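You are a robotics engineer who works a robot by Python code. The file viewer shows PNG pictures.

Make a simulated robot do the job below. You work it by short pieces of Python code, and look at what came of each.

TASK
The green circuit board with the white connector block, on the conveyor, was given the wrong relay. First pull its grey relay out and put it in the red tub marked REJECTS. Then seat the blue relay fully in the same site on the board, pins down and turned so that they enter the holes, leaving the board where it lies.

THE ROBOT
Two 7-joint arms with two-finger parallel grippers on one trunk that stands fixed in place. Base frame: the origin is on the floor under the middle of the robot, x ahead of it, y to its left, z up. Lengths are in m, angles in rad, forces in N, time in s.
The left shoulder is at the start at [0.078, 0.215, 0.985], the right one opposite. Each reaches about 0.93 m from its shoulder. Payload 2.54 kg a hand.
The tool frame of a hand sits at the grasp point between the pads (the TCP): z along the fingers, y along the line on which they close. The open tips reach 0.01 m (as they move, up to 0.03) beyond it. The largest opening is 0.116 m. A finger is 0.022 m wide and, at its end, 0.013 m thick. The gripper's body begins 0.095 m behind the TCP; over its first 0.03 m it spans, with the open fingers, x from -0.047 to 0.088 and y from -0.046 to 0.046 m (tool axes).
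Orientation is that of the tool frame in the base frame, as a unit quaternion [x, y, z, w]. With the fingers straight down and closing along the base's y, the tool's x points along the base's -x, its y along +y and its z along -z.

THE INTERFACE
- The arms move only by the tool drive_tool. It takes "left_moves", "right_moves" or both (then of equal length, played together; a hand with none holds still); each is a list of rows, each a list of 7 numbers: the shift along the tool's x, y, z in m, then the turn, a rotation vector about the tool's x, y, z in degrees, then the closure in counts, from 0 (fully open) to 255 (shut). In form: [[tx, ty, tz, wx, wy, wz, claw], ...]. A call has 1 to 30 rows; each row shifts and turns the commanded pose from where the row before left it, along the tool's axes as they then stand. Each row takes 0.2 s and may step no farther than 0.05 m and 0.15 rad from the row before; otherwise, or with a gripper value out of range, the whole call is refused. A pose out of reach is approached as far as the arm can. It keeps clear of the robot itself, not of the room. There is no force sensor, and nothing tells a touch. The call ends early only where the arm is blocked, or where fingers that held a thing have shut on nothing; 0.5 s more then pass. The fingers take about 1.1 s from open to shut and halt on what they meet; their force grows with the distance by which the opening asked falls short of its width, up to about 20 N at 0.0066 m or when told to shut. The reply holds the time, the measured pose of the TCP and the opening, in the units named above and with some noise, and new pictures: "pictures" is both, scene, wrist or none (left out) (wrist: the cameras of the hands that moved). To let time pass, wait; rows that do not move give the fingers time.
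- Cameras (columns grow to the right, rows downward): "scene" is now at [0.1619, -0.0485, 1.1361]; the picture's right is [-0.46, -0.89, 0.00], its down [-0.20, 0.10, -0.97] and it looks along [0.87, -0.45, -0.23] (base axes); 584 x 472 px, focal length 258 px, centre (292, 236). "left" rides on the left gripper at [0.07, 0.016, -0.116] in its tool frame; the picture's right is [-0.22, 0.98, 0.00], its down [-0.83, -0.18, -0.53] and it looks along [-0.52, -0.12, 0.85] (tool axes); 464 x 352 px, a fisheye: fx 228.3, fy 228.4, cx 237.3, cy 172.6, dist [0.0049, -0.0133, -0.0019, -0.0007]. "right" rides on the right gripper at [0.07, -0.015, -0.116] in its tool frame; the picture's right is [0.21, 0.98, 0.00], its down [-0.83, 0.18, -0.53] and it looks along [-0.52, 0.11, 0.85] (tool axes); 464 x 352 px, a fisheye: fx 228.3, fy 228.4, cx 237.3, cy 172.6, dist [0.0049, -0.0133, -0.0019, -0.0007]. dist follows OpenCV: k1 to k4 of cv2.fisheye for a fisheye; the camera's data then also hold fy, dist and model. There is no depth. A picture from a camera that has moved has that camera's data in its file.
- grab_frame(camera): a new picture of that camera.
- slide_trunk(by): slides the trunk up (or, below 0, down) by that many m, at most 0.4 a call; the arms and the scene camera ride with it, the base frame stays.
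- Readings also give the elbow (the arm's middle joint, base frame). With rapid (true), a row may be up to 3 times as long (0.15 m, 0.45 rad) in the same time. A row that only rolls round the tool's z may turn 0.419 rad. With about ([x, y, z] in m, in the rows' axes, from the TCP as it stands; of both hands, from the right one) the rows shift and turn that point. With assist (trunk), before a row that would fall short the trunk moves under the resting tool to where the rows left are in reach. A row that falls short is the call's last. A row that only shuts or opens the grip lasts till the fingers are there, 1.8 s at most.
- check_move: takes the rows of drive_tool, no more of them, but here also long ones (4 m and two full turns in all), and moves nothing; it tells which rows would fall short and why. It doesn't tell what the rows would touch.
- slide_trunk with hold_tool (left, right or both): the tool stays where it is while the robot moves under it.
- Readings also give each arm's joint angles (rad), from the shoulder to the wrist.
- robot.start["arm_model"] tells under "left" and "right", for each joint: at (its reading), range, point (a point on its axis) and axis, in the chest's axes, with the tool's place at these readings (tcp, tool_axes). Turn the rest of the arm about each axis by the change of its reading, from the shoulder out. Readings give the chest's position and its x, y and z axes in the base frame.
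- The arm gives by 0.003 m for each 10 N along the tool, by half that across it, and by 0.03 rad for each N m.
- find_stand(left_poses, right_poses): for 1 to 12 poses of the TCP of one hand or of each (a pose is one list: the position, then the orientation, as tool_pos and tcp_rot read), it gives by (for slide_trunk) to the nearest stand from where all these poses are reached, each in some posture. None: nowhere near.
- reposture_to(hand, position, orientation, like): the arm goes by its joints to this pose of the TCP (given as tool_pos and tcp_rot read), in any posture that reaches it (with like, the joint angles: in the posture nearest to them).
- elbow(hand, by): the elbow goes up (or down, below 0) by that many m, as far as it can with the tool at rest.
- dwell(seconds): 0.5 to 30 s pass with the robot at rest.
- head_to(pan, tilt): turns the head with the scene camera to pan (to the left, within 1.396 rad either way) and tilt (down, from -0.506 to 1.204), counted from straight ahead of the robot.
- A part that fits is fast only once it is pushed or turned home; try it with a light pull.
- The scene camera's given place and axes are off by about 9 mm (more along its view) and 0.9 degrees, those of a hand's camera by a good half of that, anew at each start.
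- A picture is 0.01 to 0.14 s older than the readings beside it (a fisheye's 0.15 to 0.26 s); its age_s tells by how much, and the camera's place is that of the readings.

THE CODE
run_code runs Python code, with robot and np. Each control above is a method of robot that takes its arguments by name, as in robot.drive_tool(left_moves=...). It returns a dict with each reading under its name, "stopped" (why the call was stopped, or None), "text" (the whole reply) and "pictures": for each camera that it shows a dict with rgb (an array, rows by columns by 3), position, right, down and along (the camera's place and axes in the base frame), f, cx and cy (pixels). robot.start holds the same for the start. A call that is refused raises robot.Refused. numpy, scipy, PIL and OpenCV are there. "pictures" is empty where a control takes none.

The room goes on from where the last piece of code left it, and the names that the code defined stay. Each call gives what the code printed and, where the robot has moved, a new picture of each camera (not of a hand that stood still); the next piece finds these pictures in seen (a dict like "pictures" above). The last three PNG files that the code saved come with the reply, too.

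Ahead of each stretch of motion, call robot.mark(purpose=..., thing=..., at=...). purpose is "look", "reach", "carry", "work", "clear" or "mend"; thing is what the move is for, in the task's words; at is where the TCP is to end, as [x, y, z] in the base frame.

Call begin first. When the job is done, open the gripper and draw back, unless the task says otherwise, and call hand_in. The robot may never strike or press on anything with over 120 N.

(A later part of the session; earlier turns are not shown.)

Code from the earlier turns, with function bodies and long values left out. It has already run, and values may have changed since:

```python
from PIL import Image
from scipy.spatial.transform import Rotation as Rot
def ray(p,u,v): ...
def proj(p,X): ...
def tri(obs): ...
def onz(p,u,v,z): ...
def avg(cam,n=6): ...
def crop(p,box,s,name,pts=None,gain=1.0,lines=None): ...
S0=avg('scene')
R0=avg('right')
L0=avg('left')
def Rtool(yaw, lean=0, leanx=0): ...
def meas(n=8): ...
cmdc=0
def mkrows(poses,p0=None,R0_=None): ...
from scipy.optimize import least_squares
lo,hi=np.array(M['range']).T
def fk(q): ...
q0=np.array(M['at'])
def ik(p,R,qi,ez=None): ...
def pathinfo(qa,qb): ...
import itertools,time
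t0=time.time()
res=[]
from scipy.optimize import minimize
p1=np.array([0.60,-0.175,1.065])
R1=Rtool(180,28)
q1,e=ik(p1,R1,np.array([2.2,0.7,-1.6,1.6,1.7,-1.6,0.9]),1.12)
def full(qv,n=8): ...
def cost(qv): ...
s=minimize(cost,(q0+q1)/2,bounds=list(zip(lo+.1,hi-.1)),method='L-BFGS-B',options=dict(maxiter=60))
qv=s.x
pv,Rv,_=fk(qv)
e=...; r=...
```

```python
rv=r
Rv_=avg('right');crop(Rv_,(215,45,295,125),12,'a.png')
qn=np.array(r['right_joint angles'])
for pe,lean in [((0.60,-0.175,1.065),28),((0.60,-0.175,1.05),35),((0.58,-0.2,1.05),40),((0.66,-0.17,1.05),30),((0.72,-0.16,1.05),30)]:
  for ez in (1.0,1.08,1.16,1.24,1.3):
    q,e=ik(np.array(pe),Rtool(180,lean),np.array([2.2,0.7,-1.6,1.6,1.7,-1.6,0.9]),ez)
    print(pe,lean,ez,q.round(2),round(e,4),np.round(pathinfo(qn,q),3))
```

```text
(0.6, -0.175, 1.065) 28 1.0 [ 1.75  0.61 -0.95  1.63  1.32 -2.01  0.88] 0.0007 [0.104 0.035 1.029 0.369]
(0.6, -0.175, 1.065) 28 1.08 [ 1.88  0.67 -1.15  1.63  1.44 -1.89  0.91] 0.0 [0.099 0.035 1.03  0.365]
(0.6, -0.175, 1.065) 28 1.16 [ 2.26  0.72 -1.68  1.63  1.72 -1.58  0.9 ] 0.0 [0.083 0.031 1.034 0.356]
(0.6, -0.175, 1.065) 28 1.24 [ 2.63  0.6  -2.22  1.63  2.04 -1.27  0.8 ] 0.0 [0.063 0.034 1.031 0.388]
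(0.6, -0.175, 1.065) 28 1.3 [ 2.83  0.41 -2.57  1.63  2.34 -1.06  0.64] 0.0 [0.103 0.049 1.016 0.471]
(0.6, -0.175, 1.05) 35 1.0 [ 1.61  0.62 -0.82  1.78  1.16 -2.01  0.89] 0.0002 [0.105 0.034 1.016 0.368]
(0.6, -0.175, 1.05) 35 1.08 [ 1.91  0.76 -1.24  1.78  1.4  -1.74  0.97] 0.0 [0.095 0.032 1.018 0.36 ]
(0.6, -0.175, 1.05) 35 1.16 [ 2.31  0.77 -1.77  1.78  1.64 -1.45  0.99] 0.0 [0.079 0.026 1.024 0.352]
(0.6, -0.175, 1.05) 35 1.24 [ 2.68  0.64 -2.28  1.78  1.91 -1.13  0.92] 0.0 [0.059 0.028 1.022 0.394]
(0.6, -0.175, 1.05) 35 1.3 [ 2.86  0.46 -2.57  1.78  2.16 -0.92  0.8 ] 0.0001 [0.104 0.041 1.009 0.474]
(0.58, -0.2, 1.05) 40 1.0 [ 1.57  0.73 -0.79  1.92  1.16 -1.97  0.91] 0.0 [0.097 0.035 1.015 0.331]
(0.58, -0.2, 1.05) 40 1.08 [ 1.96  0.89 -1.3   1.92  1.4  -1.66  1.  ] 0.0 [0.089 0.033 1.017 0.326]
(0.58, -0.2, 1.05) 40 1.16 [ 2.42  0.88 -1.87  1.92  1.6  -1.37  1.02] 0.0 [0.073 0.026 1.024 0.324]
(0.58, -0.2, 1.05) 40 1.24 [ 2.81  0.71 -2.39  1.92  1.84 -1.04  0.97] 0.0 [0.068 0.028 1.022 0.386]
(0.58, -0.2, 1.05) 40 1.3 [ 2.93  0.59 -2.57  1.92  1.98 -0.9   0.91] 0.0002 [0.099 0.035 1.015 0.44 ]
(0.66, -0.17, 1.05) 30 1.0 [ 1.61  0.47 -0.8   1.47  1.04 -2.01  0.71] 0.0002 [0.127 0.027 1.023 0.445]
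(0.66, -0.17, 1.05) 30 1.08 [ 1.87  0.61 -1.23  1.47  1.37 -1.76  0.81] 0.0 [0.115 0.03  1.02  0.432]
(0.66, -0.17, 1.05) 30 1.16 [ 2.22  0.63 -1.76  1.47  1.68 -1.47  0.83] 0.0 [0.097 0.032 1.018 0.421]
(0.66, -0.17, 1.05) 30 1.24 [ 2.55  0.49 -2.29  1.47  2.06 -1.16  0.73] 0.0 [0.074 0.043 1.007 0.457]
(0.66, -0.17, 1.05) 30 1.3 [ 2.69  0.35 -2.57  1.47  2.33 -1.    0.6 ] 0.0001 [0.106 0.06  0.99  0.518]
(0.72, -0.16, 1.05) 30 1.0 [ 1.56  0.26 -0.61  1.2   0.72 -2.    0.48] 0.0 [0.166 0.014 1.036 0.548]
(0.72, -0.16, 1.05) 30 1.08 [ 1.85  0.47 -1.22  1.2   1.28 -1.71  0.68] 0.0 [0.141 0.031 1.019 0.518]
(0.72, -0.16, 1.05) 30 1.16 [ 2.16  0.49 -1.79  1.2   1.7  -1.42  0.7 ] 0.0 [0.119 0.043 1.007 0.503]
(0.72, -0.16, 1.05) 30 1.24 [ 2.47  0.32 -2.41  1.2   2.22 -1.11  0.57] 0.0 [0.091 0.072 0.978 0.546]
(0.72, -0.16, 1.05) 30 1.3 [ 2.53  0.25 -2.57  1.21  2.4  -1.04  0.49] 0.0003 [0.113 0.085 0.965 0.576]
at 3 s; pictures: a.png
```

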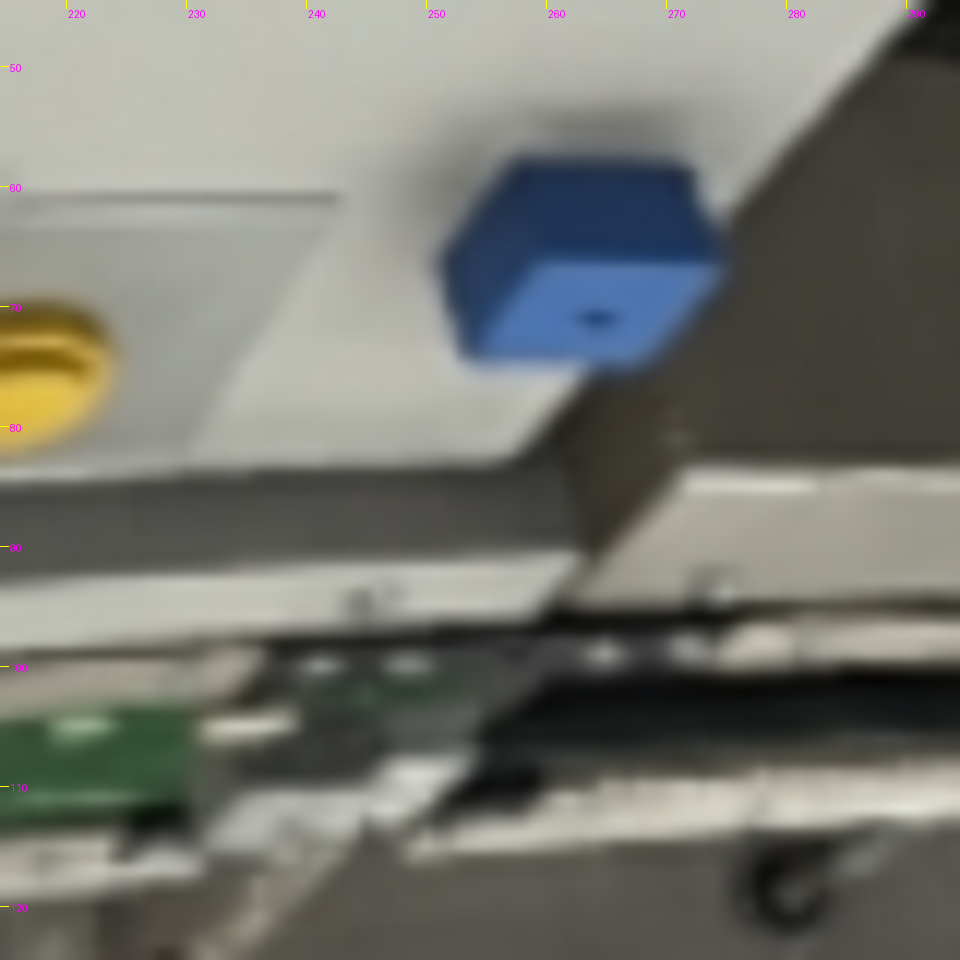

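```python
cmdp=pv.copy();cmdR=Rv
for poses in ([(p1,R1,0)],[(p1,R1,0),(np.array([0.77,-0.15,0.98]),Rtool(180,28),0)],[(np.array([0.5,-0.3,1.03]),Rtool(180,60,20),0),(np.array([0.6,-0.2,1.03]),Rtool(180,45),0),(np.array([0.77,-0.15,0.98]),Rtool(180,28),0)]):
    print(robot.check_move(right_moves=mkrows(poses))['text'],'\n')
```

```text
every row is in reach 

every row is in reach 

every row is in reach
at 3 s; pictures: scene
```

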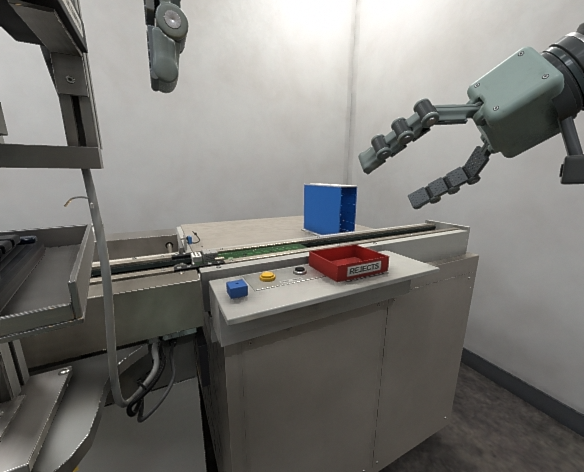

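```python
from scipy.spatial.transform import Slerp
from scipy.interpolate import PchipInterpolator
def plan(wps,v=0.035,w=0.11,ease=True):
    # wps: list of (pos,Rot,claw); smooth path through them
    P_=[cmdp]+[np.array(a[0],float) for a in wps];Q=[cmdR]+[a[1] for a in wps];C=[cmdc]+[a[2] for a in wps]
    T=np.r_[0,np.cumsum([max(np.linalg.norm(P_[i+1]-P_[i])/v,(Q[i].inv()*Q[i+1]).magnitude()/w,1e-3) for i in range(len(wps))])]
    n=int(np.ceil(T[-1]*(1.25 if ease else 1)));n=max(n,1)
    s=np.arange(1,n+1)/n
    if ease:s=0.5*s+0.5*(3*s**2-2*s**3)
    t=np.clip(s*T[-1],0,T[-1]);f=PchipInterpolator(T,np.array(P_));sl=Slerp(T,Rot.concatenate(Q))
    return [(f(a),sl(a),np.interp(a,T,C)) for a in t]
def run(poses,show=True):
    global cmdp,cmdR,cmdc,last
    r=robot.drive_tool(right_moves=mkrows(poses),pictures='none');last=r
    cmdp,cmdR,cmdc=np.array(poses[-1][0]),poses[-1][1],int(round(poses[-1][2]))
    if r['stopped'] or 'short' in r['text']:print('!!',r['text'])
    if show:print('t',r['time'],'cmd',cmdp,'meas',r['right_tool_pos'],'rot err',np.degrees((Rot.from_quat(r['right_tcp_rot'])*cmdR.inv()).as_rotvec()).round(2),'w',r['right_grip_width'],'q',r['right_joint angles'],'chest',r['chest position'])
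    return r
def go(*wps,**k):return run(plan(list(wps),**k))
p1=np.array([0.585,-0.17,1.04])
ps=plan([(p1,R1,130)])
c=robot.check_move(right_moves=mkrows(ps+[(np.array([0.77,-0.15,0.98]),R1,130)]))['text'];print(c)
if 'every' in c:
    robot.mark(purpose='reach',thing='grey relay',at=p1.tolist())
    run(ps)
    V1=avg('right');S1=avg('scene')
    u,v=proj(V1,[0.592,-0.162,0.94])[0].astype(int);crop(V1,(u-45,v-40,u+45,v+40),11,'a.png')
```

```text
right hand would fall short: row 11 (row 11: joint 1, 2 at its end (1 is at the shoulder); short by 0.081 m and 0.0 rad; another posture of the arm reaches the last pose; with assist the robot looks for a place from which the rows are in reach)
at 3 s; pictures: scene
```

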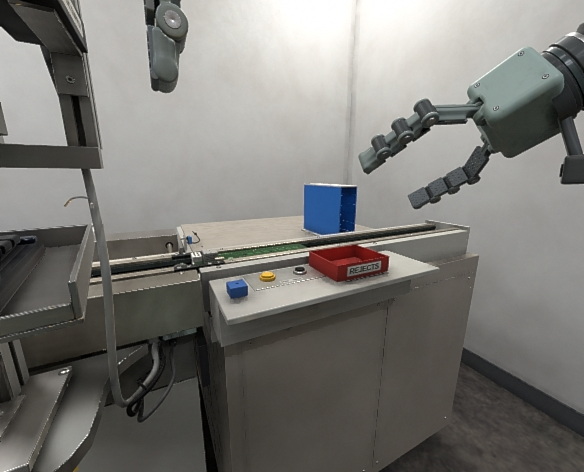

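```python
p2=np.array([0.745,-0.15,1.025])
for name,wps in [('direct',[(p2,R1,130)]),('via1',[((0.60,-0.175,1.065),R1,80),(p2,R1,130)]),('via2',[((0.5,-0.3,1.05),Rtool(180,60,20),40),((0.62,-0.2,1.04),Rtool(180,45),80),(p2,R1,130)]),('via3',[((0.55,-0.24,1.05),Rtool(180,48,25),60),(p2,R1,130)])]:
    ps=plan(wps)
    print(name,len(ps),robot.check_move(right_moves=mkrows(ps))['text'])
    print('   +',robot.check_move(right_moves=mkrows(ps+[(np.array([0.775,-0.15,0.99]),R1,130)]))['text'])
```

```text
direct 15 right hand would fall short: row 13, 14, 15 (row 13: joint 2 at its end (1 is at the shoulder); short by 0.007 m and 0.017 rad; another posture of the arm reaches the last pose; with assist the robot looks for a place from which the rows are in reach)
   + right hand would fall short: row 13, 14, 15, 16 (row 13: joint 2 at its end (1 is at the shoulder); short by 0.007 m and 0.017 rad; another posture of the arm reaches the last pose; with assist the robot looks for a place from which the rows are in reach)
via1 15 right hand would fall short: row 12, 13, 14, 15 (row 12: joint 2 at its end (1 is at the shoulder); short by 0.01 m and 0.0 rad; another posture of the arm reaches the last pose; with assist the robot looks for a place from which the rows are in reach)
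   + right hand would fall short: row 12, 13, 14, 15, 16 (row 12: joint 2 at its end (1 is at the shoulder); short by 0.01 m and 0.0 rad; another posture of the arm reaches the last pose; with assist the robot looks for a place from which the rows are in reach)
via2 16 right hand would fall short: row 14, 15, 16 (row 14: joint 2 at its end (1 is at the shoulder); short by 0.005 m and 0.017 rad; another posture of the arm reaches the last pose; with assist the robot looks for a place from which the rows are in reach)
   + right hand would fall short: row 14, 15, 16, 17 (row 14: joint 2 at its end (1 is at the shoulder); short by 0.005 m and 0.017 rad; another posture of the arm reaches the last pose; with assist the robot looks for a place from which the rows are in reach)
via3 15 right hand would fall short: row 14, 15 (row 14: joint 1, 2 at its end (1 is at the shoulder); short by 0.018 m and 0.052 rad; another posture of the arm reaches the last pose; with assist the robot looks for a place from which the rows are in reach)
   + right hand would fall short: row 14, 15, 16 (row 14: joint 1, 2 at its end (1 is at the shoulder); short by 0.018 m and 0.052 rad; another posture of the arm reaches the last pose; with assist the robot looks for a place from which the rows are in reach)
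at 3 s; pictures: scene
```

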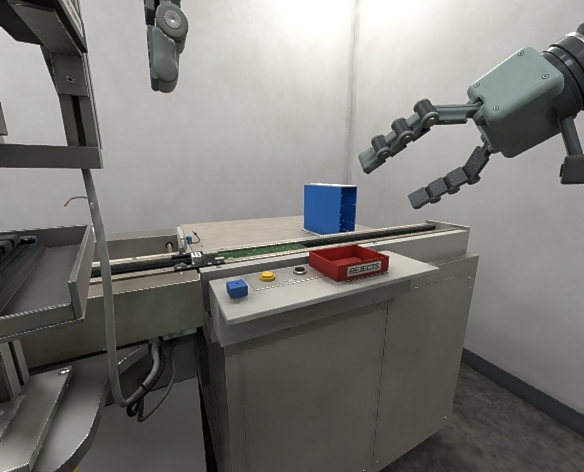

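```python
pA=np.array([0.60,-0.175,1.065]);pB=np.array([0.77,-0.15,0.98])
def chk(ps):return robot.check_move(right_moves=mkrows(ps))['text'][:130]
print(chk([(pA,R1,0),(pB,R1,0)]))
print(chk([(pA,R1,0),(p2,R1,0)]))
print(chk([(p2,R1,0)]))
print(chk([(p1,R1,0),(pB,R1,0)]))
for v,w in((0.045,0.14),(0.03,0.1),(0.02,0.06)):
  for c in (0,130):
    ps=plan([(pA,R1,0),(pB,R1,c)],v=v,w=w,ease=False);print(v,c,len(ps),chk(ps))
```

```text
every row is in reach
every row is in reach
every row is in reach
every row is in reach
0.045 0 11 every row is in reach
0.045 130 11 right hand would fall short: row 9, 10, 11 (row 9: joint 1, 2 at its end (1 is at the shoulder); short by 0.016 m and 0.0 rad; ano
0.03 0 16 every row is in reach
0.03 130 16 right hand would fall short: row 13, 14, 15, 16 (row 13: joint 1, 2 at its end (1 is at the shoulder); short by 0.01 m and 0.0 rad
0.02 0 23 every row is in reach
0.02 130 23 right hand would fall short: row 19, 20, 21, 22, 23 (row 19: joint 2 at its end (1 is at the shoulder); short by 0.02 m and 0.0 ra
at 3 s; pictures: scene
```

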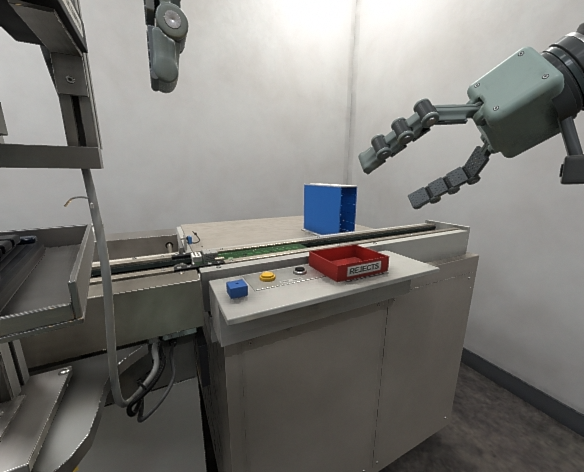

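```python
_plan=plan
def plan(wps,**k):
    return [(p,R,wps[-1][2]) for p,R,c in _plan(wps,**k)]
p2=np.array([0.735,-0.15,1.02])
ps=plan([(pA,R1,130),(p2,R1,130)])
c1=chk(ps);c2=chk(ps+[(np.array([0.775,-0.15,0.98]),R1,150)]);print(len(ps),c1,c2)
if 'every' in c1 and 'every' in c2:
    robot.mark(purpose='reach',thing='grey relay',at=p2.tolist())
    run(ps)
    V2=avg('right');S2=avg('scene')
    u,v=proj(V2,[0.783,-0.148,0.95])[0].astype(int);crop(V2,(u-65,v-55,u+65,v+55),8,'a.png')
```

```text
15 every row is in reach every row is in reach
t 9.1 cmd [ 0.735 -0.15   1.02 ] meas [0.7321, -0.1513, 1.0209] rot err [ 0.08 -0.02  0.14] w 0.0572 q [1.937, 0.459, -1.471, 1.157, 1.456, -1.569, 0.691] chest [0.048, 0.0003, 0.985]
at 9 s; pictures: scene, right, a.png
```

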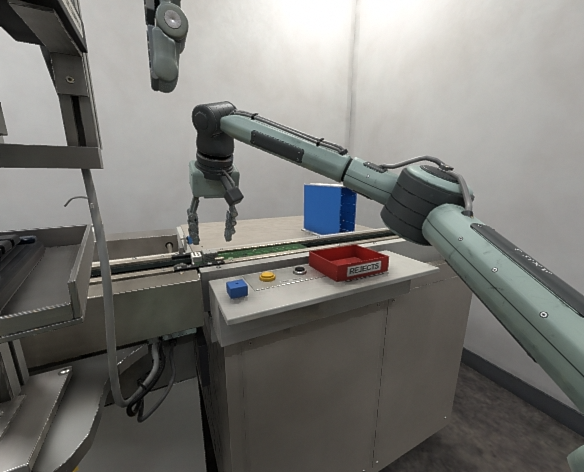

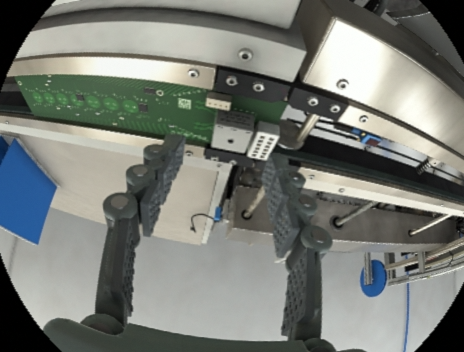

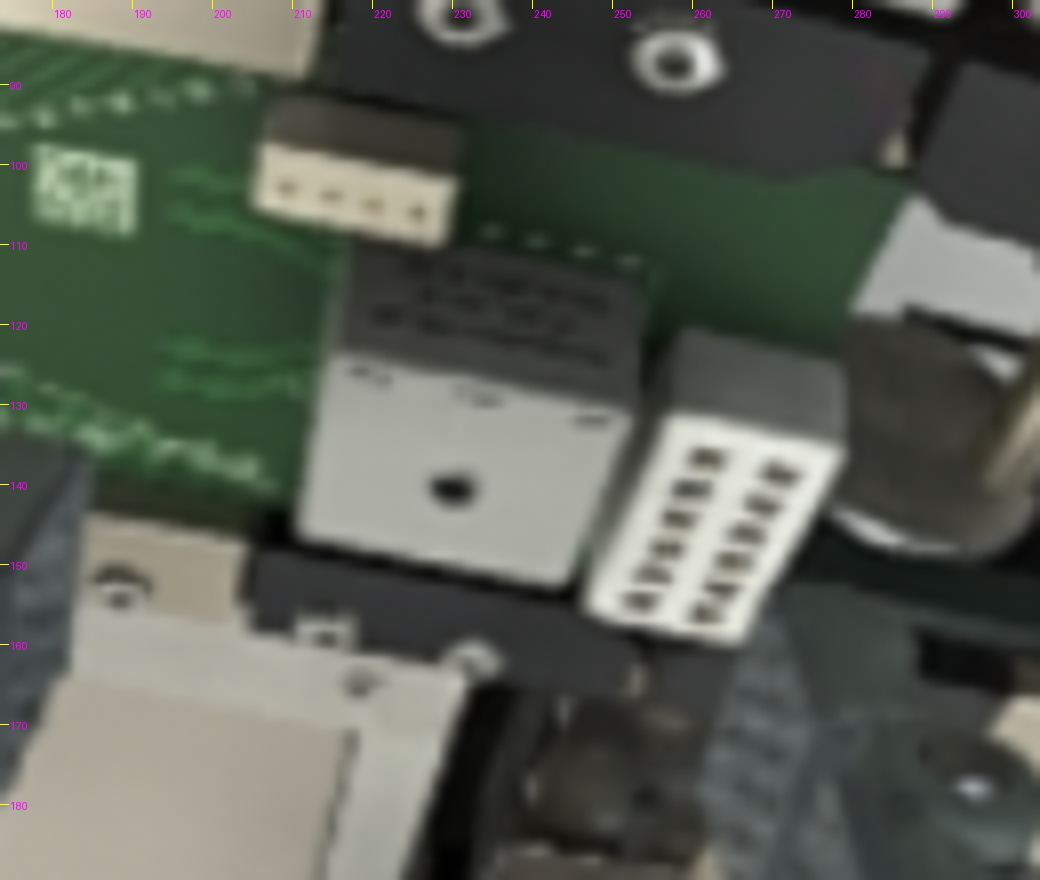

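```python
crop(V2,(195,95,290,170),12,'a.png',gain=1.25)
crop(V2,(150,35,380,175),5,'b.png')
crop(S2,(175,195,255,275),12,'c.png')
print(V2['position'],V2['right'],V2['down'],V2['along'])
```

```text
[ 0.6157 -0.1681  1.0888] [-0.1915  0.9762 -0.1016] [0.4796 0.1834 0.8582] [ 0.8564  0.1155 -0.5033]
at 9 s; pictures: a.png, b.png, c.png
```

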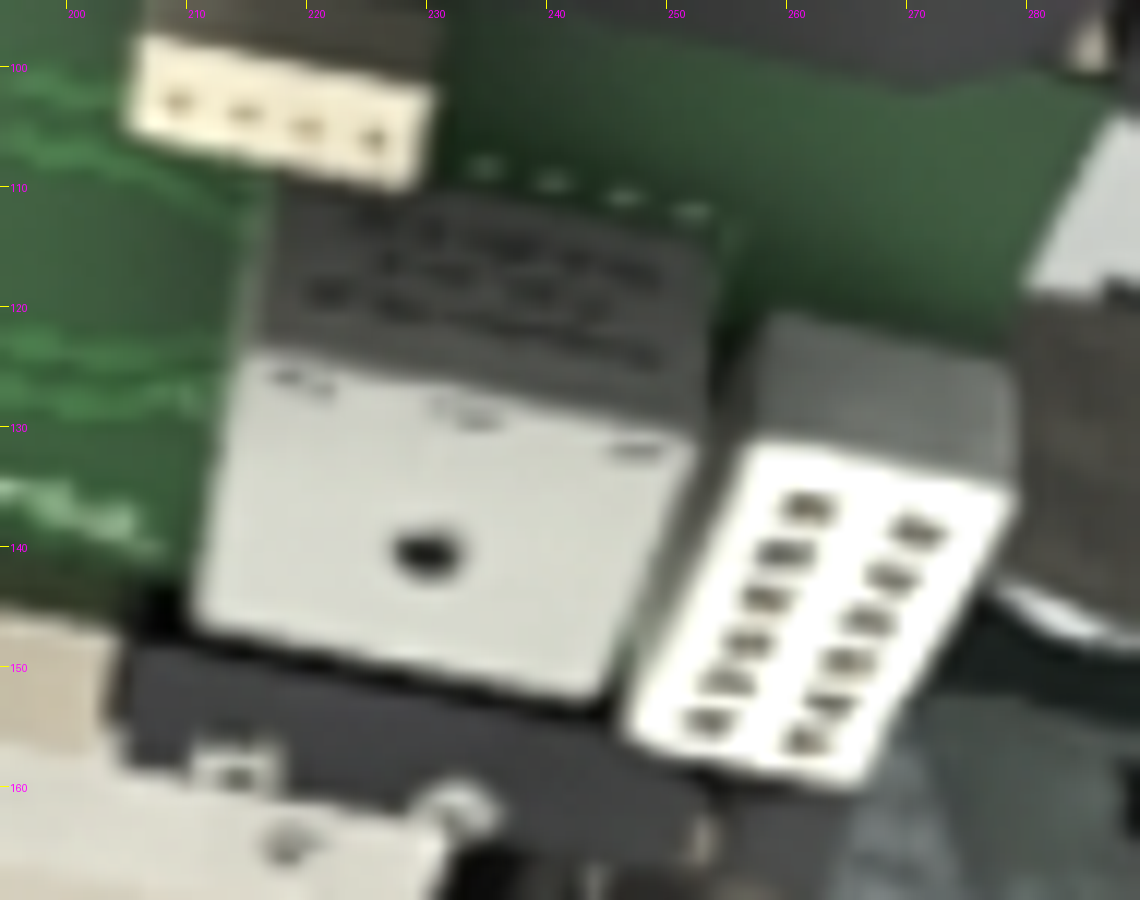

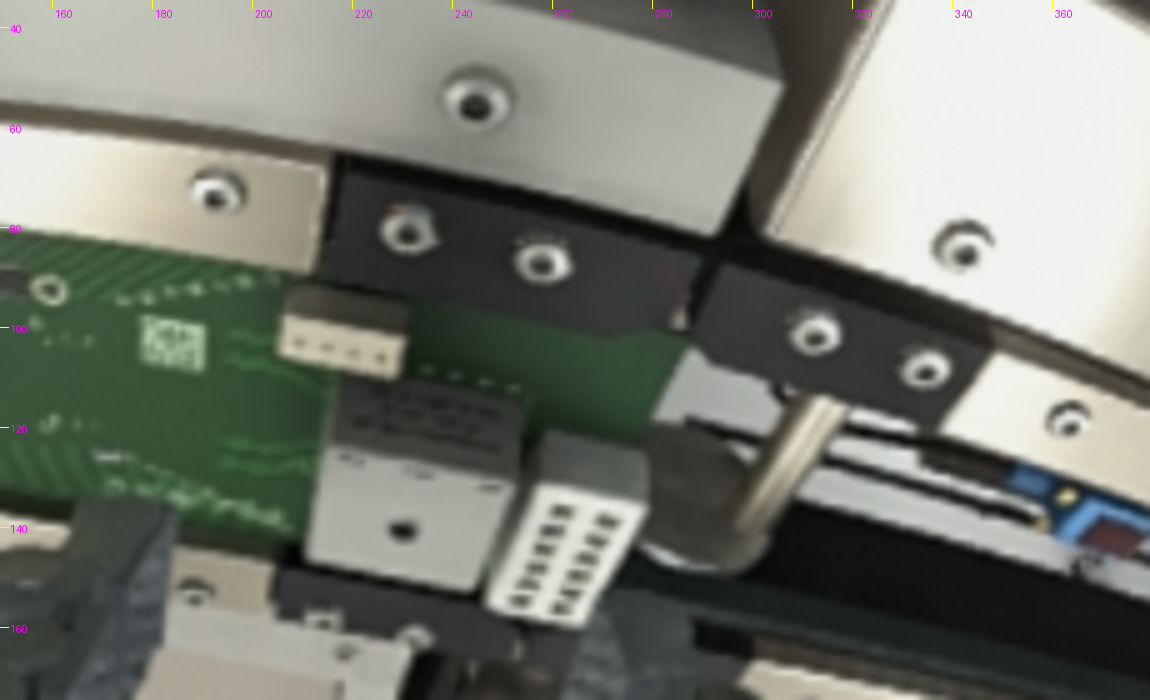

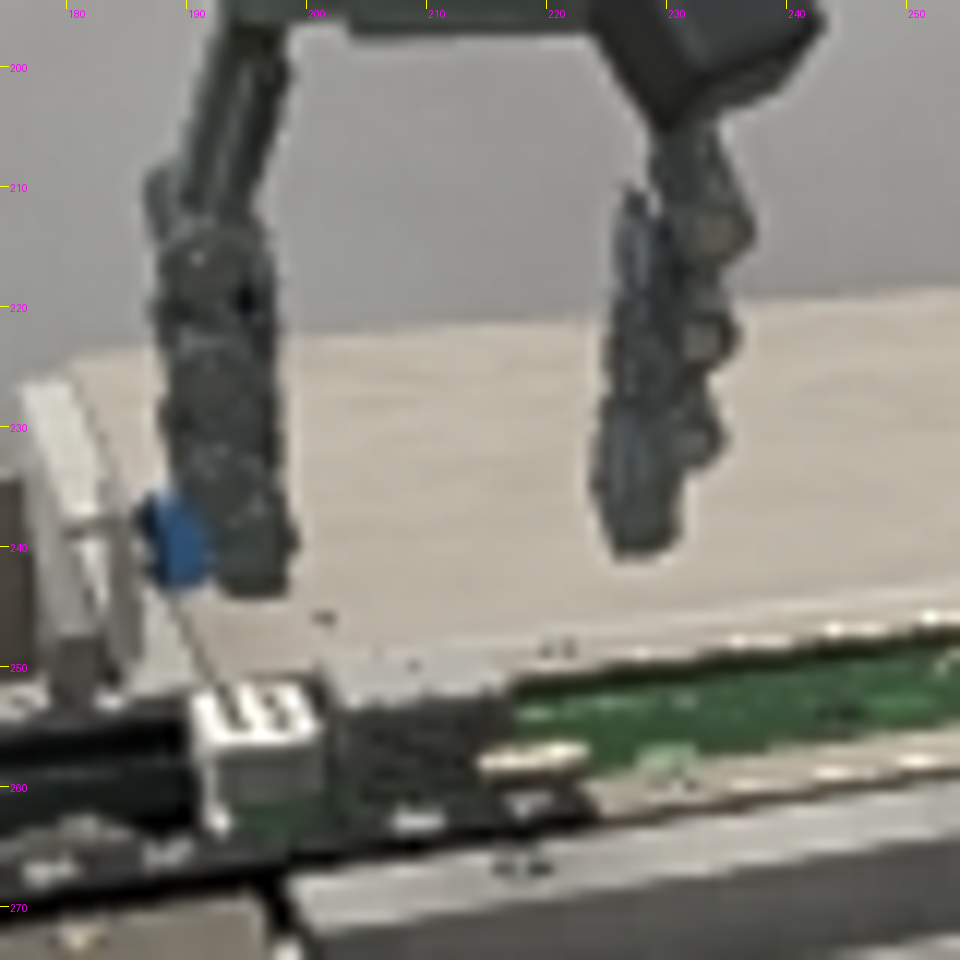

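```python
VIEW={'R0':(R0,0),'Rv':(Rv_,0),'V2':(V2,0),'L0':(L0,1),'S0':(S0,2)}
OBS={'V2':dict(sA=(244.7,55.3),s1=(231.2,81),s2=(257.9,87.2),s3=(312.7,101.8),s4=(334.6,108.6),s0=(192.6,73.5),sB=(342.6,85),gd=(230.1,140.6),qr=(184,103.2),
   g001=(214.6,123.3),g011=(252.6,130.8),g111=(244.3,153.2),g101=(210.3,146.3),g010=(254.3,114.8),
   c001=(257.3,131.2),c011=(279,135.4),c111=(266,160),c101=(246.5,155.8),c000=(259,120.2),c010=(279.2,124.8),b001=(206.2,97.3),b011=(230.7,101.8),b111=(228.8,110.3),b101=(205,105.4),b000=(207.6,91)),
 'R0':dict(sA=(288.6,230),s0=(271,236.2),s1=(282.8,238.1),s2=(291.2,239),s3=(308.5,240.7),s4=(316,241.2),gd=(279.6,257.7),qr=(261.6,244.8),bd=(305.6,188.2),g001=(275.3,252.2),g101=(270.6,260.8),c011=(297.3,253.6),c001=(288.8,253),c111=(291,263.8),c101=(283,262.8),u001=(300.3,179.7),u101=(294.8,193.7),u000=(298.6,174.3),b001=(272.2,243.2),b111=(280.3,247.4)),
 'Rv':dict(sA=(245.3,94.5),s1=(241.2,99.9),s2=(248.4,99.8),s3=(264.7,99),s4=(271.8,98.6),sB=(273.8,93.8),qr=(221.3,105.2),bd=(264.2,71),gd=(238.5,113.4),u001=(259.2,66.1),u011=(275.6,66.3),u111=(268.5,75.2),u101=(253.2,74.9),u000=(257.1,57.3),u010=(272,58),u100=(250.9,66)),
 'L0':dict(sA=(209.4,248.4),s1=(209.7,254.6),s2=(217.2,254),s3=(232.9,252),s4=(240.4,250.9),sB=(237.8,245),qr=(202.4,262),gd=(218.9,268.8),bd=(190.4,219.4),g001=(211.8,265.8),g011=(222.5,264.8),g111=(225.7,271.3),g101=(215,272.5),c001=(225.3,263.7),c101=(228.8,272.2),u001=(183.3,215.2),u011=(195.3,213.6),u111=(199.7,223.5),u101=(187.4,225)),
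 'S0':dict(sA=(218,266.3),s1=(218.8,261.8),s2=(209.5,263),s3=(188.5,265.9),s4=(178.5,267.2),gd=(209,250.8),bd=(236.2,283.3),qr=(230,258),u101=(241.5,279),u111=(225.5,282),u001=(247.5,285.5),u011=(230,288.8),u010=(230.5,298.8),u000=(247.5,295.3),c011=(192.5,257.5),c001=(201.3,256.3),g011=(203,253.7),g001=(217.3,252))}
def fix(p,e):
    B=np.stack([p['right'],p['down'],p['along']],1);U,_,Vt=np.linalg.svd(B);B=U@Vt
    q=dict(p);q['position']=p['position']+B@e[:3];B2=B@Rot.from_rotvec(e[3:]).as_matrix()
    q['right'],q['down'],q['along']=B2.T;return q
def corner(b,code):
    # b: cx,cy,ztop,lx,ly,h,yaw
    i,j,k=[int(a) for a in code];c,s=np.cos(b[6]),np.sin(b[6]);x,y=(i-.5)*b[3],(j-.5)*b[4]
    return np.array([b[0]+c*x-s*y,b[1]+s*x+c*y,b[2]-(1-k)*b[5]])
BOX=dict(g=[.783,-.149,.957,.033,.03,.02,0],c=[.79,-.12,.95,.04,.018,.013,0],b=[.755,-.165,.945,.01,.018,.008,0],u=[.592,-.162,.945,.033,.03,.02,0])
def isbox(n):return len(n)==4 and n[1:].isdigit()
def BA(verbose=True):
    global E,PT,BX
    names=sorted({n for o in OBS.values() for n in o if not isbox(n)});bn=list(BOX)
    X0=[tri([(VIEW[v][0],*o[n]) for v,o in OBS.items() if n in o])[0] for n in names]
    x0=np.r_[np.zeros(18),np.ravel(X0),np.ravel([BOX[b] for b in bn])]
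    def unpack(x):return x[:18].reshape(3,6),dict(zip(names,x[18:18+3*len(names)].reshape(-1,3))),dict(zip(bn,x[18+3*len(names):].reshape(-1,7)))
    def f(x):
        E,PT,BX=unpack(x);r=[]
        for v,o in OBS.items():
            p=fix(VIEW[v][0],E[VIEW[v][1]])
            X=[corner(BX[n[0]],n[1:]) if isbox(n) else PT[n] for n in o]
            r+=list(((proj(p,X)-np.array(list(o.values())))/0.35).ravel())
        for e,k in zip(E,(1,1,1.8)):r+=list(e[:3]/(0.003*k))+list(e[3:]/(0.006*k))
        r+=[(BX['c'][2]-BX['c'][5]-PT['qr'][2])/.0005,(BX['b'][2]-BX['b'][5]-PT['qr'][2])/.0005]
        return np.array(r)
    s=least_squares(f,x0,x_scale=0.001,loss='soft_l1');E,PT,BX=unpack(s.x)
    sd=unpack(np.sqrt(np.diag(np.linalg.pinv(s.jac.T@s.jac))))
    if verbose:
        print('rms',np.sqrt(np.mean(s.fun**2)),'max',np.abs(s.fun).max());print(E,sd[0][0])
        for n in PT:print(n,PT[n],sd[1][n])
        for n in BX:print(n,BX[n],sd[2][n])
BA()
```

```text
rms 0.7299060001450611 max 2.5697074761394236
[[ 0.0064 -0.0008  0.0034 -0.0016 -0.0009 -0.0071]
 [-0.0009  0.0003 -0.003  -0.0069 -0.0038  0.0027]
 [ 0.0035 -0.0047  0.0033  0.0015  0.0052 -0.0091]] [0.0037 0.002  0.0007 0.0017 0.0015 0.0013]
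bd [ 0.5841 -0.1639  0.9552] [0.0022 0.0035 0.0017]
gd [ 0.769  -0.1507  0.9675] [0.0022 0.0035 0.0021]
qr [ 0.7553 -0.1956  0.9479] [0.0019 0.0036 0.002 ]
s0 [ 0.7153 -0.188   0.9571] [0.0021 0.0036 0.0026]
s1 [ 0.717  -0.1606  0.9549] [0.0019 0.0035 0.0021]
s2 [ 0.7174 -0.1412  0.9547] [0.0019 0.0035 0.002 ]
s3 [ 0.7166 -0.0989  0.9551] [0.0019 0.0034 0.002 ]
s4 [ 0.7163 -0.0797  0.955 ] [0.0019 0.0034 0.002 ]
sA [ 0.6963 -0.1558  0.9507] [0.0019 0.0035 0.002 ]
sB [ 0.6962 -0.0828  0.9506] [0.0019 0.0034 0.0021]
g [ 0.7681 -0.1508  0.9666  0.032   0.0309  0.0184  0.0037] [0.0021 0.0035 0.0021 0.0006 0.0004 0.0006 0.0088]
c [ 0.7771 -0.1207  0.9602  0.0393  0.0192  0.0124  0.0079] [0.002  0.0035 0.002  0.0007 0.0003 0.0005 0.0089]
b [ 0.7416 -0.167   0.9554  0.0092  0.0194  0.0075  0.0112] [0.0019 0.0035 0.0021 0.0004 0.0003 0.0005 0.018 ]
u [ 0.5851 -0.1634  0.954   0.0307  0.0304  0.0186  0.0184] [0.0021 0.0035 0.0017 0.0006 0.0005 0.0005 0.013 ]
at 9 s; pictures: none, as the robot has not moved
```

```python
def multi(items,name,s):
    ims=[]
    for it in items:
        crop(it[0],it[1],s,'/tmp/t.jpg' if False else '/tmp/t.bmp',**(it[2] if len(it)>2 else {}));ims.append(Image.open('/tmp/t.bmp').copy())
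    W=sum(i.width for i in ims)+10*(len(ims)-1);H=max(i.height for i in ims);o=Image.new('RGB',(W,H));x=0
    for i in ims:o.paste(i,(x,0));x+=i.width+10
    o.save(name)
multi([(Rv_,(90,125,150,200),dict(gain=1.8)),(Rv_,(295,165,355,240),dict(gain=1.8))],'a.png',11)
multi([(V2,(140,125,200,200),dict(gain=1.8)),(V2,(250,140,310,215),dict(gain=1.8))],'b.png',11)
multi([(S0,(305,90,345,175),dict(gain=1.5)),(S0,(380,90,420,175),dict(gain=1.5)),(S0,(140,15,195,100),dict(gain=1.5))],'c.png',10)
```

```text
at 9 s; pictures: a.png, b.png, c.png
```

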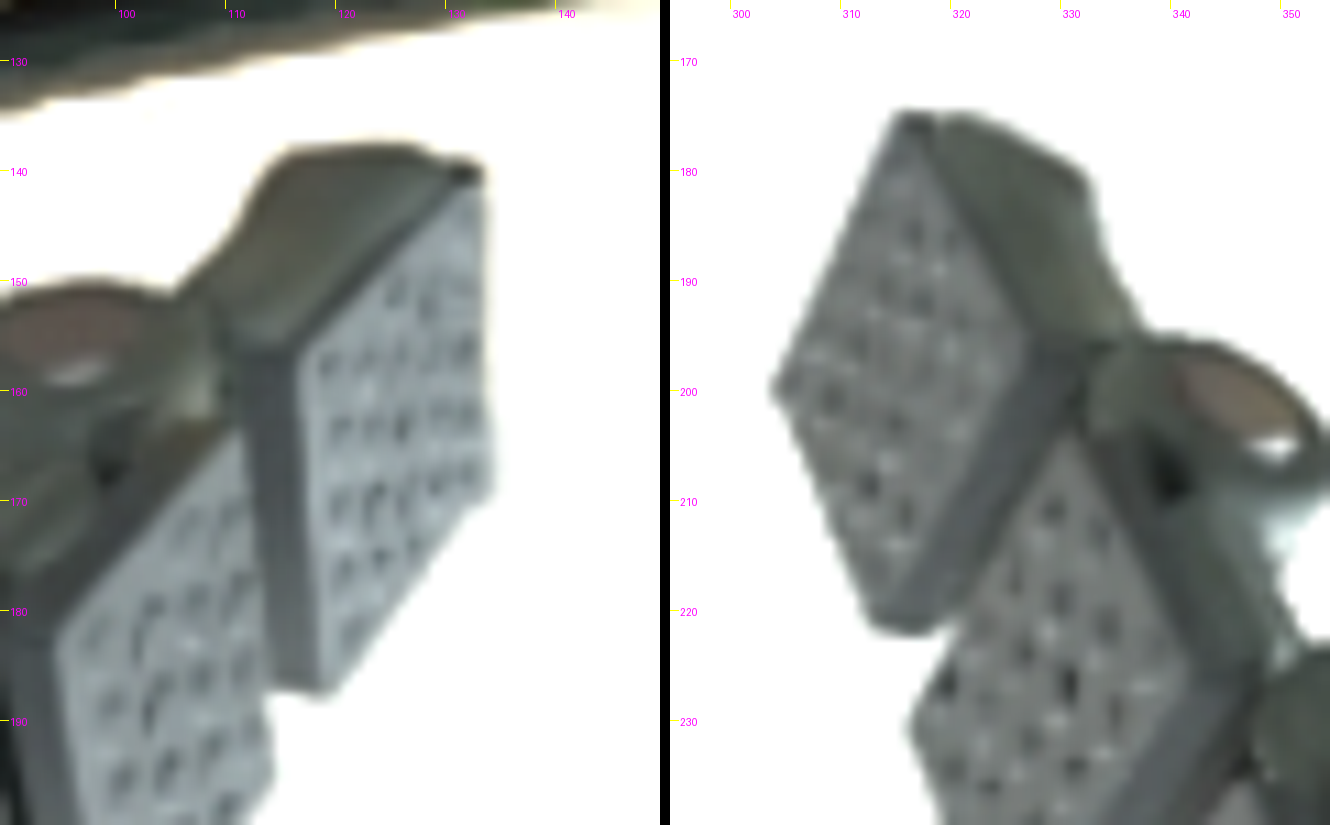

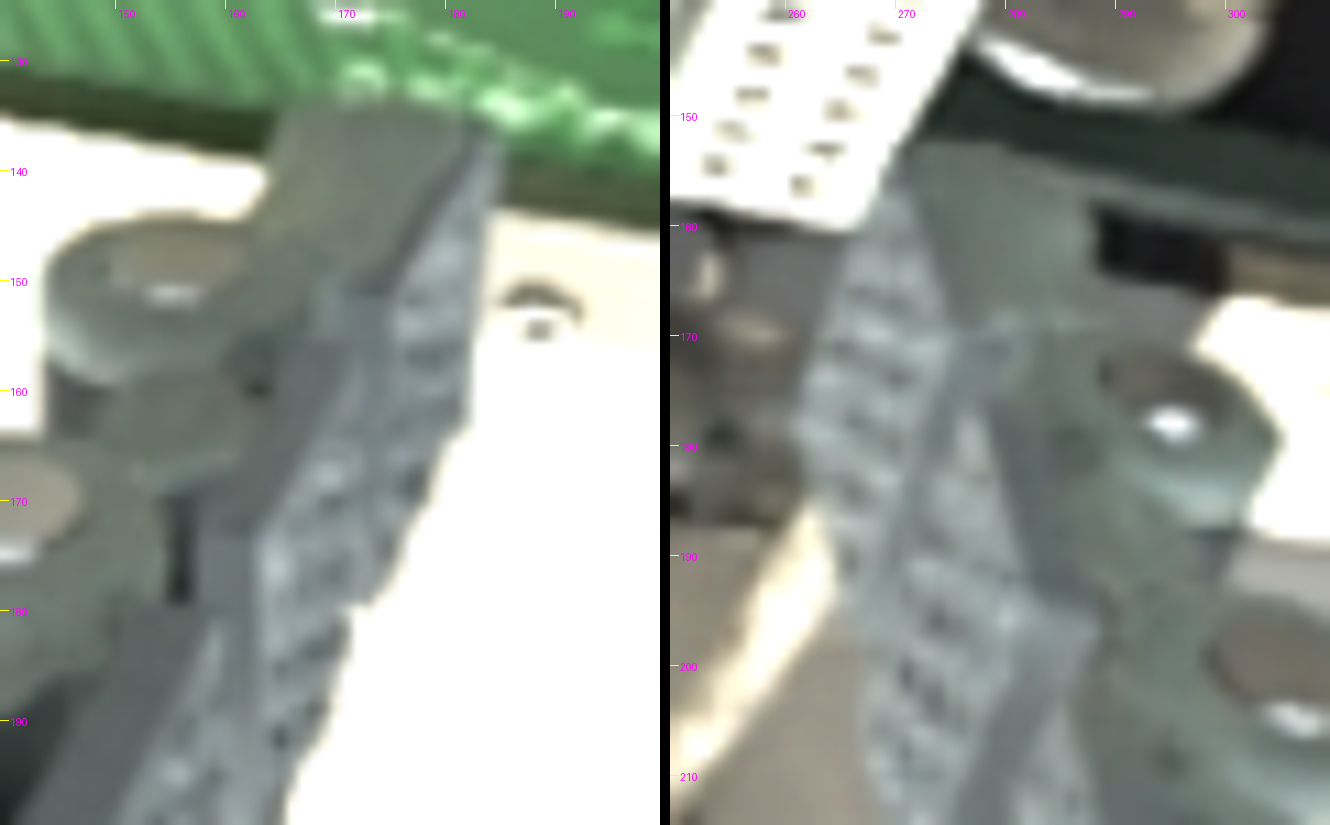

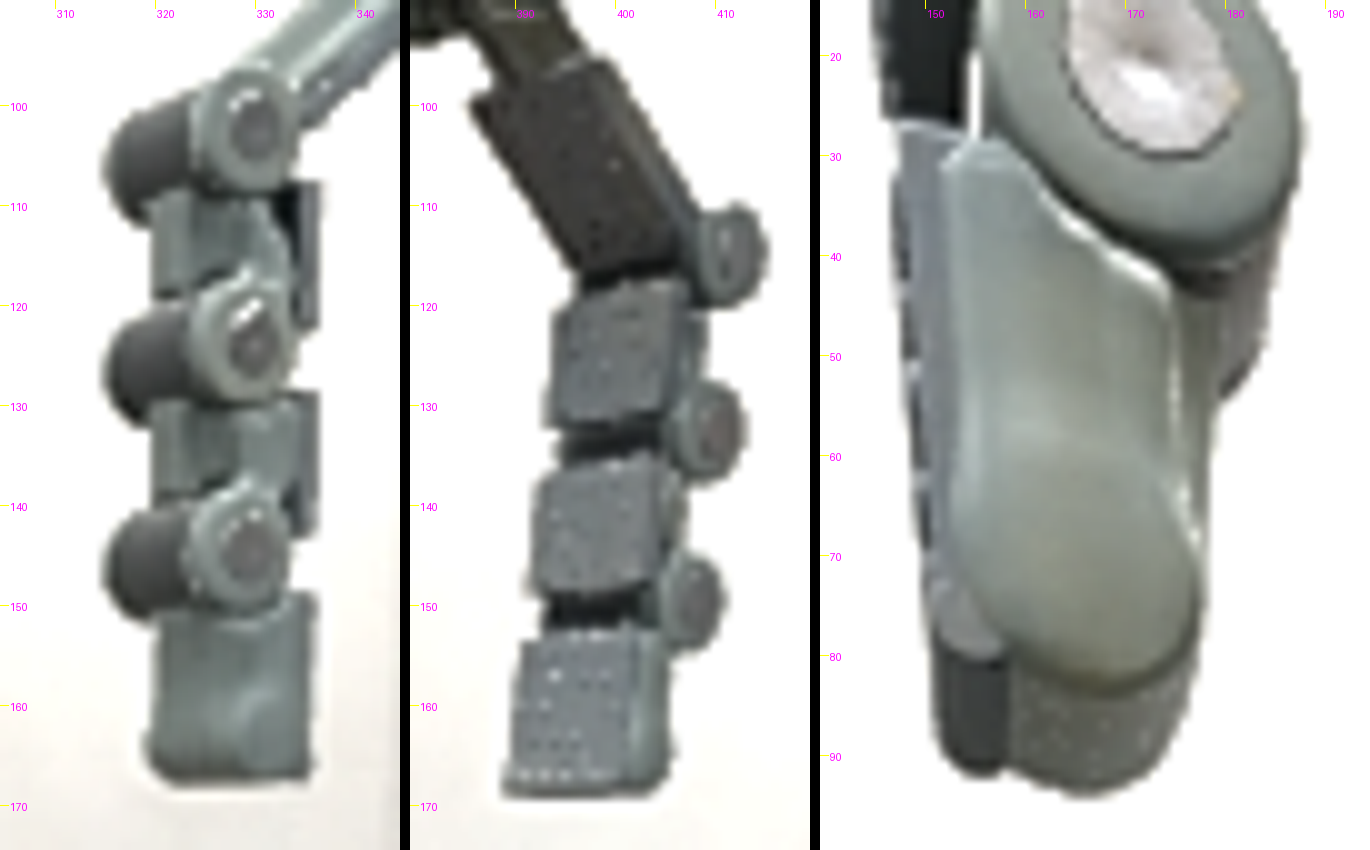

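```python
fr=[robot.grab_frame(camera='right')['pictures']['right'] for i in range(5)]
print(np.array([np.r_[q['position'],q['along'],q['right']] for q in fr]))
for p,rr in((R0,robot.start),(Rv_,rv),(V2,last)):
    R=Rot.from_quat(rr['right_tcp_rot']);t=np.array(rr['right_tool_pos'])
    print(R.inv().apply(p['position']-t),R.inv().apply([p['right'],p['down'],p['along']]).ravel(),fk(rr['right_joint angles'])[0]-t)
print(pv,rv['right_tool_pos'])
```

```text
[[ 0.6157 -0.1681  1.0888  0.8564  0.1155 -0.5033 -0.1915  0.9762 -0.1016]
 [ 0.6157 -0.1681  1.0888  0.8564  0.1155 -0.5033 -0.1915  0.9762 -0.1016]
 [ 0.6157 -0.1681  1.0888  0.8564  0.1155 -0.5033 -0.1915  0.9762 -0.1016]
 [ 0.6157 -0.1681  1.0888  0.8564  0.1155 -0.5033 -0.1915  0.9762 -0.1016]
 [ 0.6157 -0.1681  1.0888  0.8564  0.1155 -0.5033 -0.1915  0.9762 -0.1016]]
[ 0.0697 -0.0184 -0.1169] [ 0.2157  0.9765 -0.0004 -0.824   0.1818 -0.5367 -0.524   0.116   0.8438] [ 0.0007 -0.0006  0.0003]
[ 0.0695 -0.0158 -0.116 ] [ 0.2126  0.9772  0.0003 -0.8275  0.1802 -0.5318 -0.5198  0.1129  0.8468] [0.0003 0.0002 0.0015]
[ 0.0709 -0.0164 -0.1147] [ 0.2154  0.9765  0.0021 -0.8268  0.1835 -0.5319 -0.5198  0.1127  0.8469] [0.     0.0013 0.0002]
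[ 0.3974 -0.3231  1.13  ] [0.3973, -0.3225, 1.1301]
at 9 s; pictures: none, as the robot has not moved
```

```python
mB=np.array([[0.2142,0.9768,0.0006],[-0.8266,0.1816,-0.5327],[-0.5204,0.1136,0.8463]]).T
U,_,Vt=np.linalg.svd(mB);mB=U@Vt;mP=np.array([0.070,-0.0168,-0.116])
CT=dict(V2);CT['position']=mP;CT['right'],CT['down'],CT['along']=mB.T
def toolof(p):
    R=Rot.from_matrix(np.stack([p['right'],p['down'],p['along']],1)@mB.T);return p['position']-R.apply(mP),R
for p in(R0,Rv_,V2):print(toolof(p)[0])
print(np.degrees((toolof(V2)[1]*R1.inv()).as_rotvec()))
FING=[(0.1161,[(133.5,140.3),(134.7,169.3),(116.6,157.3),(119,188.5),(314.8,174.8),(303.5,199.6),(327.2,196.2),(313,222)]),
      (0.0572,[(185.2,136.8),(182.2,162.5),(175.5,151.8),(173.3,179.3),(269.7,154.3),(260.7,178),(275.3,170.2),(265.3,196)])]
def padpts(w,zt,px=0.011,pl=0.02):return np.array([[sx*px,sy*w/2,z] for sy in(-1,1) for z in(zt,zt-pl) for sx in(1,-1)])
def BA(verbose=True,extra=None):
    global E,PT,BX,FP
    names=sorted({n for o in OBS.values() for n in o if not isbox(n)});bn=list(BOX)
    X0=[tri([(VIEW[v][0],*o[n]) for v,o in OBS.items() if n in o])[0] for n in names]
    nf=2+len(FING)
    x0=np.r_[np.zeros(18),np.ravel(X0),np.ravel([BOX[b] for b in bn]),0.011,0.02,[0.02]*len(FING)]
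    def unpack(x):return x[:18].reshape(3,6),dict(zip(names,x[18:18+3*len(names)].reshape(-1,3))),dict(zip(bn,x[18+3*len(names):-nf].reshape(-1,7))),x[-nf:]
    def f(x):
        E,PT,BX,FP=unpack(x);r=[]
        for v,o in OBS.items():
            p=fix(VIEW[v][0],E[VIEW[v][1]])
            X=[corner(BX[n[0]],n[1:]) if isbox(n) else PT[n] for n in o]
            r+=list(((proj(p,X)-np.array(list(o.values())))/0.35).ravel())
        c=fix(CT,E[0])
        for i,(w,uv) in enumerate(FING):r+=list(((proj(c,padpts(w,FP[2+i],FP[0],FP[1]))-np.array(uv))/0.5).ravel())
        for e,k in zip(E,(1,1,1.8)):r+=list(e[:3]/(0.003*k))+list(e[3:]/(0.006*k))
        r+=[(BX['c'][2]-BX['c'][5]-PT['qr'][2])/.0005,(BX['b'][2]-BX['b'][5]-PT['qr'][2])/.0005]
        if extra:r+=extra(E,PT,BX)
        return np.array(r)
    s=least_squares(f,x0,x_scale=0.001,loss='soft_l1');E,PT,BX,FP=unpack(s.x)
    sd=unpack(np.sqrt(np.diag(np.linalg.pinv(s.jac.T@s.jac))))
    if verbose:
        print('rms',np.sqrt(np.mean(s.fun**2)),'max',np.abs(s.fun).max());print(E,sd[0][0])
        for n in PT:print(n,PT[n],sd[1][n])
        for n in BX:print(n,BX[n],sd[2][n])
        print('FP',FP,sd[3])
BA()
for i,(w,uv) in enumerate(FING):print((proj(fix(CT,E[0]),padpts(w,FP[2+i],FP[0],FP[1]))-np.array(uv)).round(1).tolist())
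def enh(p,box,ch=2,lo_=None,hi_=None):
    q=dict(p);g=p['rgb'][:,:,ch].astype(float);g=np.clip((g-lo_)/(hi_-lo_),0,1)*255;q['rgb']=np.stack([g]*3,2).astype(np.uint8);return (q,box)
multi([enh(S0,(220,274,254,306),2,50,110),enh(S2,(220,274,254,306),2,50,110),enh(Rv_,(246,52,280,84),2,60,120)],'a.png',14)
multi([enh(S0,(220,274,254,306),2,130,200),enh(L0,(176,202,206,232),2,130,210),enh(Rv_,(246,52,280,84),2,130,200),enh(R0,(288,170,318,200),2,130,210)],'b.png',11)
```

```text
[ 0.4542 -0.3213  1.1588]
[ 0.3974 -0.3218  1.1307]
[ 0.7319 -0.151   1.0192]
[-0.0352  0.0189  0.151 ]
rms 0.9303832028439007 max 3.5358262429820684
[[ 0.0103 -0.0033  0.0027  0.0006 -0.0022 -0.0056]
 [ 0.0002 -0.0019 -0.0042 -0.003  -0.0009  0.0032]
 [ 0.0024 -0.0033  0.0008 -0.002   0.0042 -0.0095]] [0.0002 0.0005 0.0005 0.0011 0.001  0.0011]
bd [ 0.5809 -0.1608  0.9533] [0.001  0.0007 0.0009]
gd [ 0.7666 -0.1476  0.9647] [0.0013 0.0003 0.001 ]
qr [ 0.7528 -0.1925  0.945 ] [0.001  0.0004 0.001 ]
s0 [ 0.7129 -0.185   0.9541] [0.0013 0.0004 0.0017]
s1 [ 0.7145 -0.1575  0.9523] [0.0009 0.0003 0.0011]
s2 [ 0.7147 -0.138   0.9522] [0.0008 0.0003 0.0009]
s3 [ 0.714  -0.0957  0.9526] [0.0008 0.0005 0.0009]
s4 [ 0.7137 -0.0765  0.9526] [0.0008 0.0006 0.0009]
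sA [ 0.6935 -0.1526  0.9483] [0.0007 0.0003 0.0011]
sB [ 0.6936 -0.0796  0.9482] [0.0007 0.0007 0.0011]
g [ 0.7658 -0.1477  0.9638  0.032   0.031   0.0186  0.0016] [0.0012 0.0002 0.001  0.0006 0.0004 0.0006 0.0088]
c [ 0.7748 -0.1177  0.9574  0.0393  0.0193  0.0124  0.0053] [0.0011 0.0004 0.0009 0.0007 0.0003 0.0005 0.0089]
b [ 0.7391 -0.1639  0.9526  0.0092  0.0194  0.0075  0.0094] [0.001  0.0002 0.0011 0.0004 0.0003 0.0005 0.018 ]
u [ 0.5818 -0.1602  0.9522  0.0306  0.0303  0.0186  0.0182] [0.0007 0.0005 0.0007 0.0006 0.0005 0.0005 0.0133]
FP [0.0101 0.0222 0.006  0.0234] [0.0002 0.0005 0.0008 0.0009]
[[-0.5, -0.7], [-1.4, -1.8], [0.4, -0.1], [0.5, -1.0], [1.3, 0.7], [1.1, 0.0], [-0.6, 0.7], [-0.4, 0.3]]
[[-0.2, -0.5], [-0.3, -0.1], [1.5, -0.1], [1.2, 1.0], [-0.0, -1.1], [0.9, -0.3], [-1.2, 0.4], [-0.8, 1.1]]
at 9 s; pictures: a.png, b.png
```

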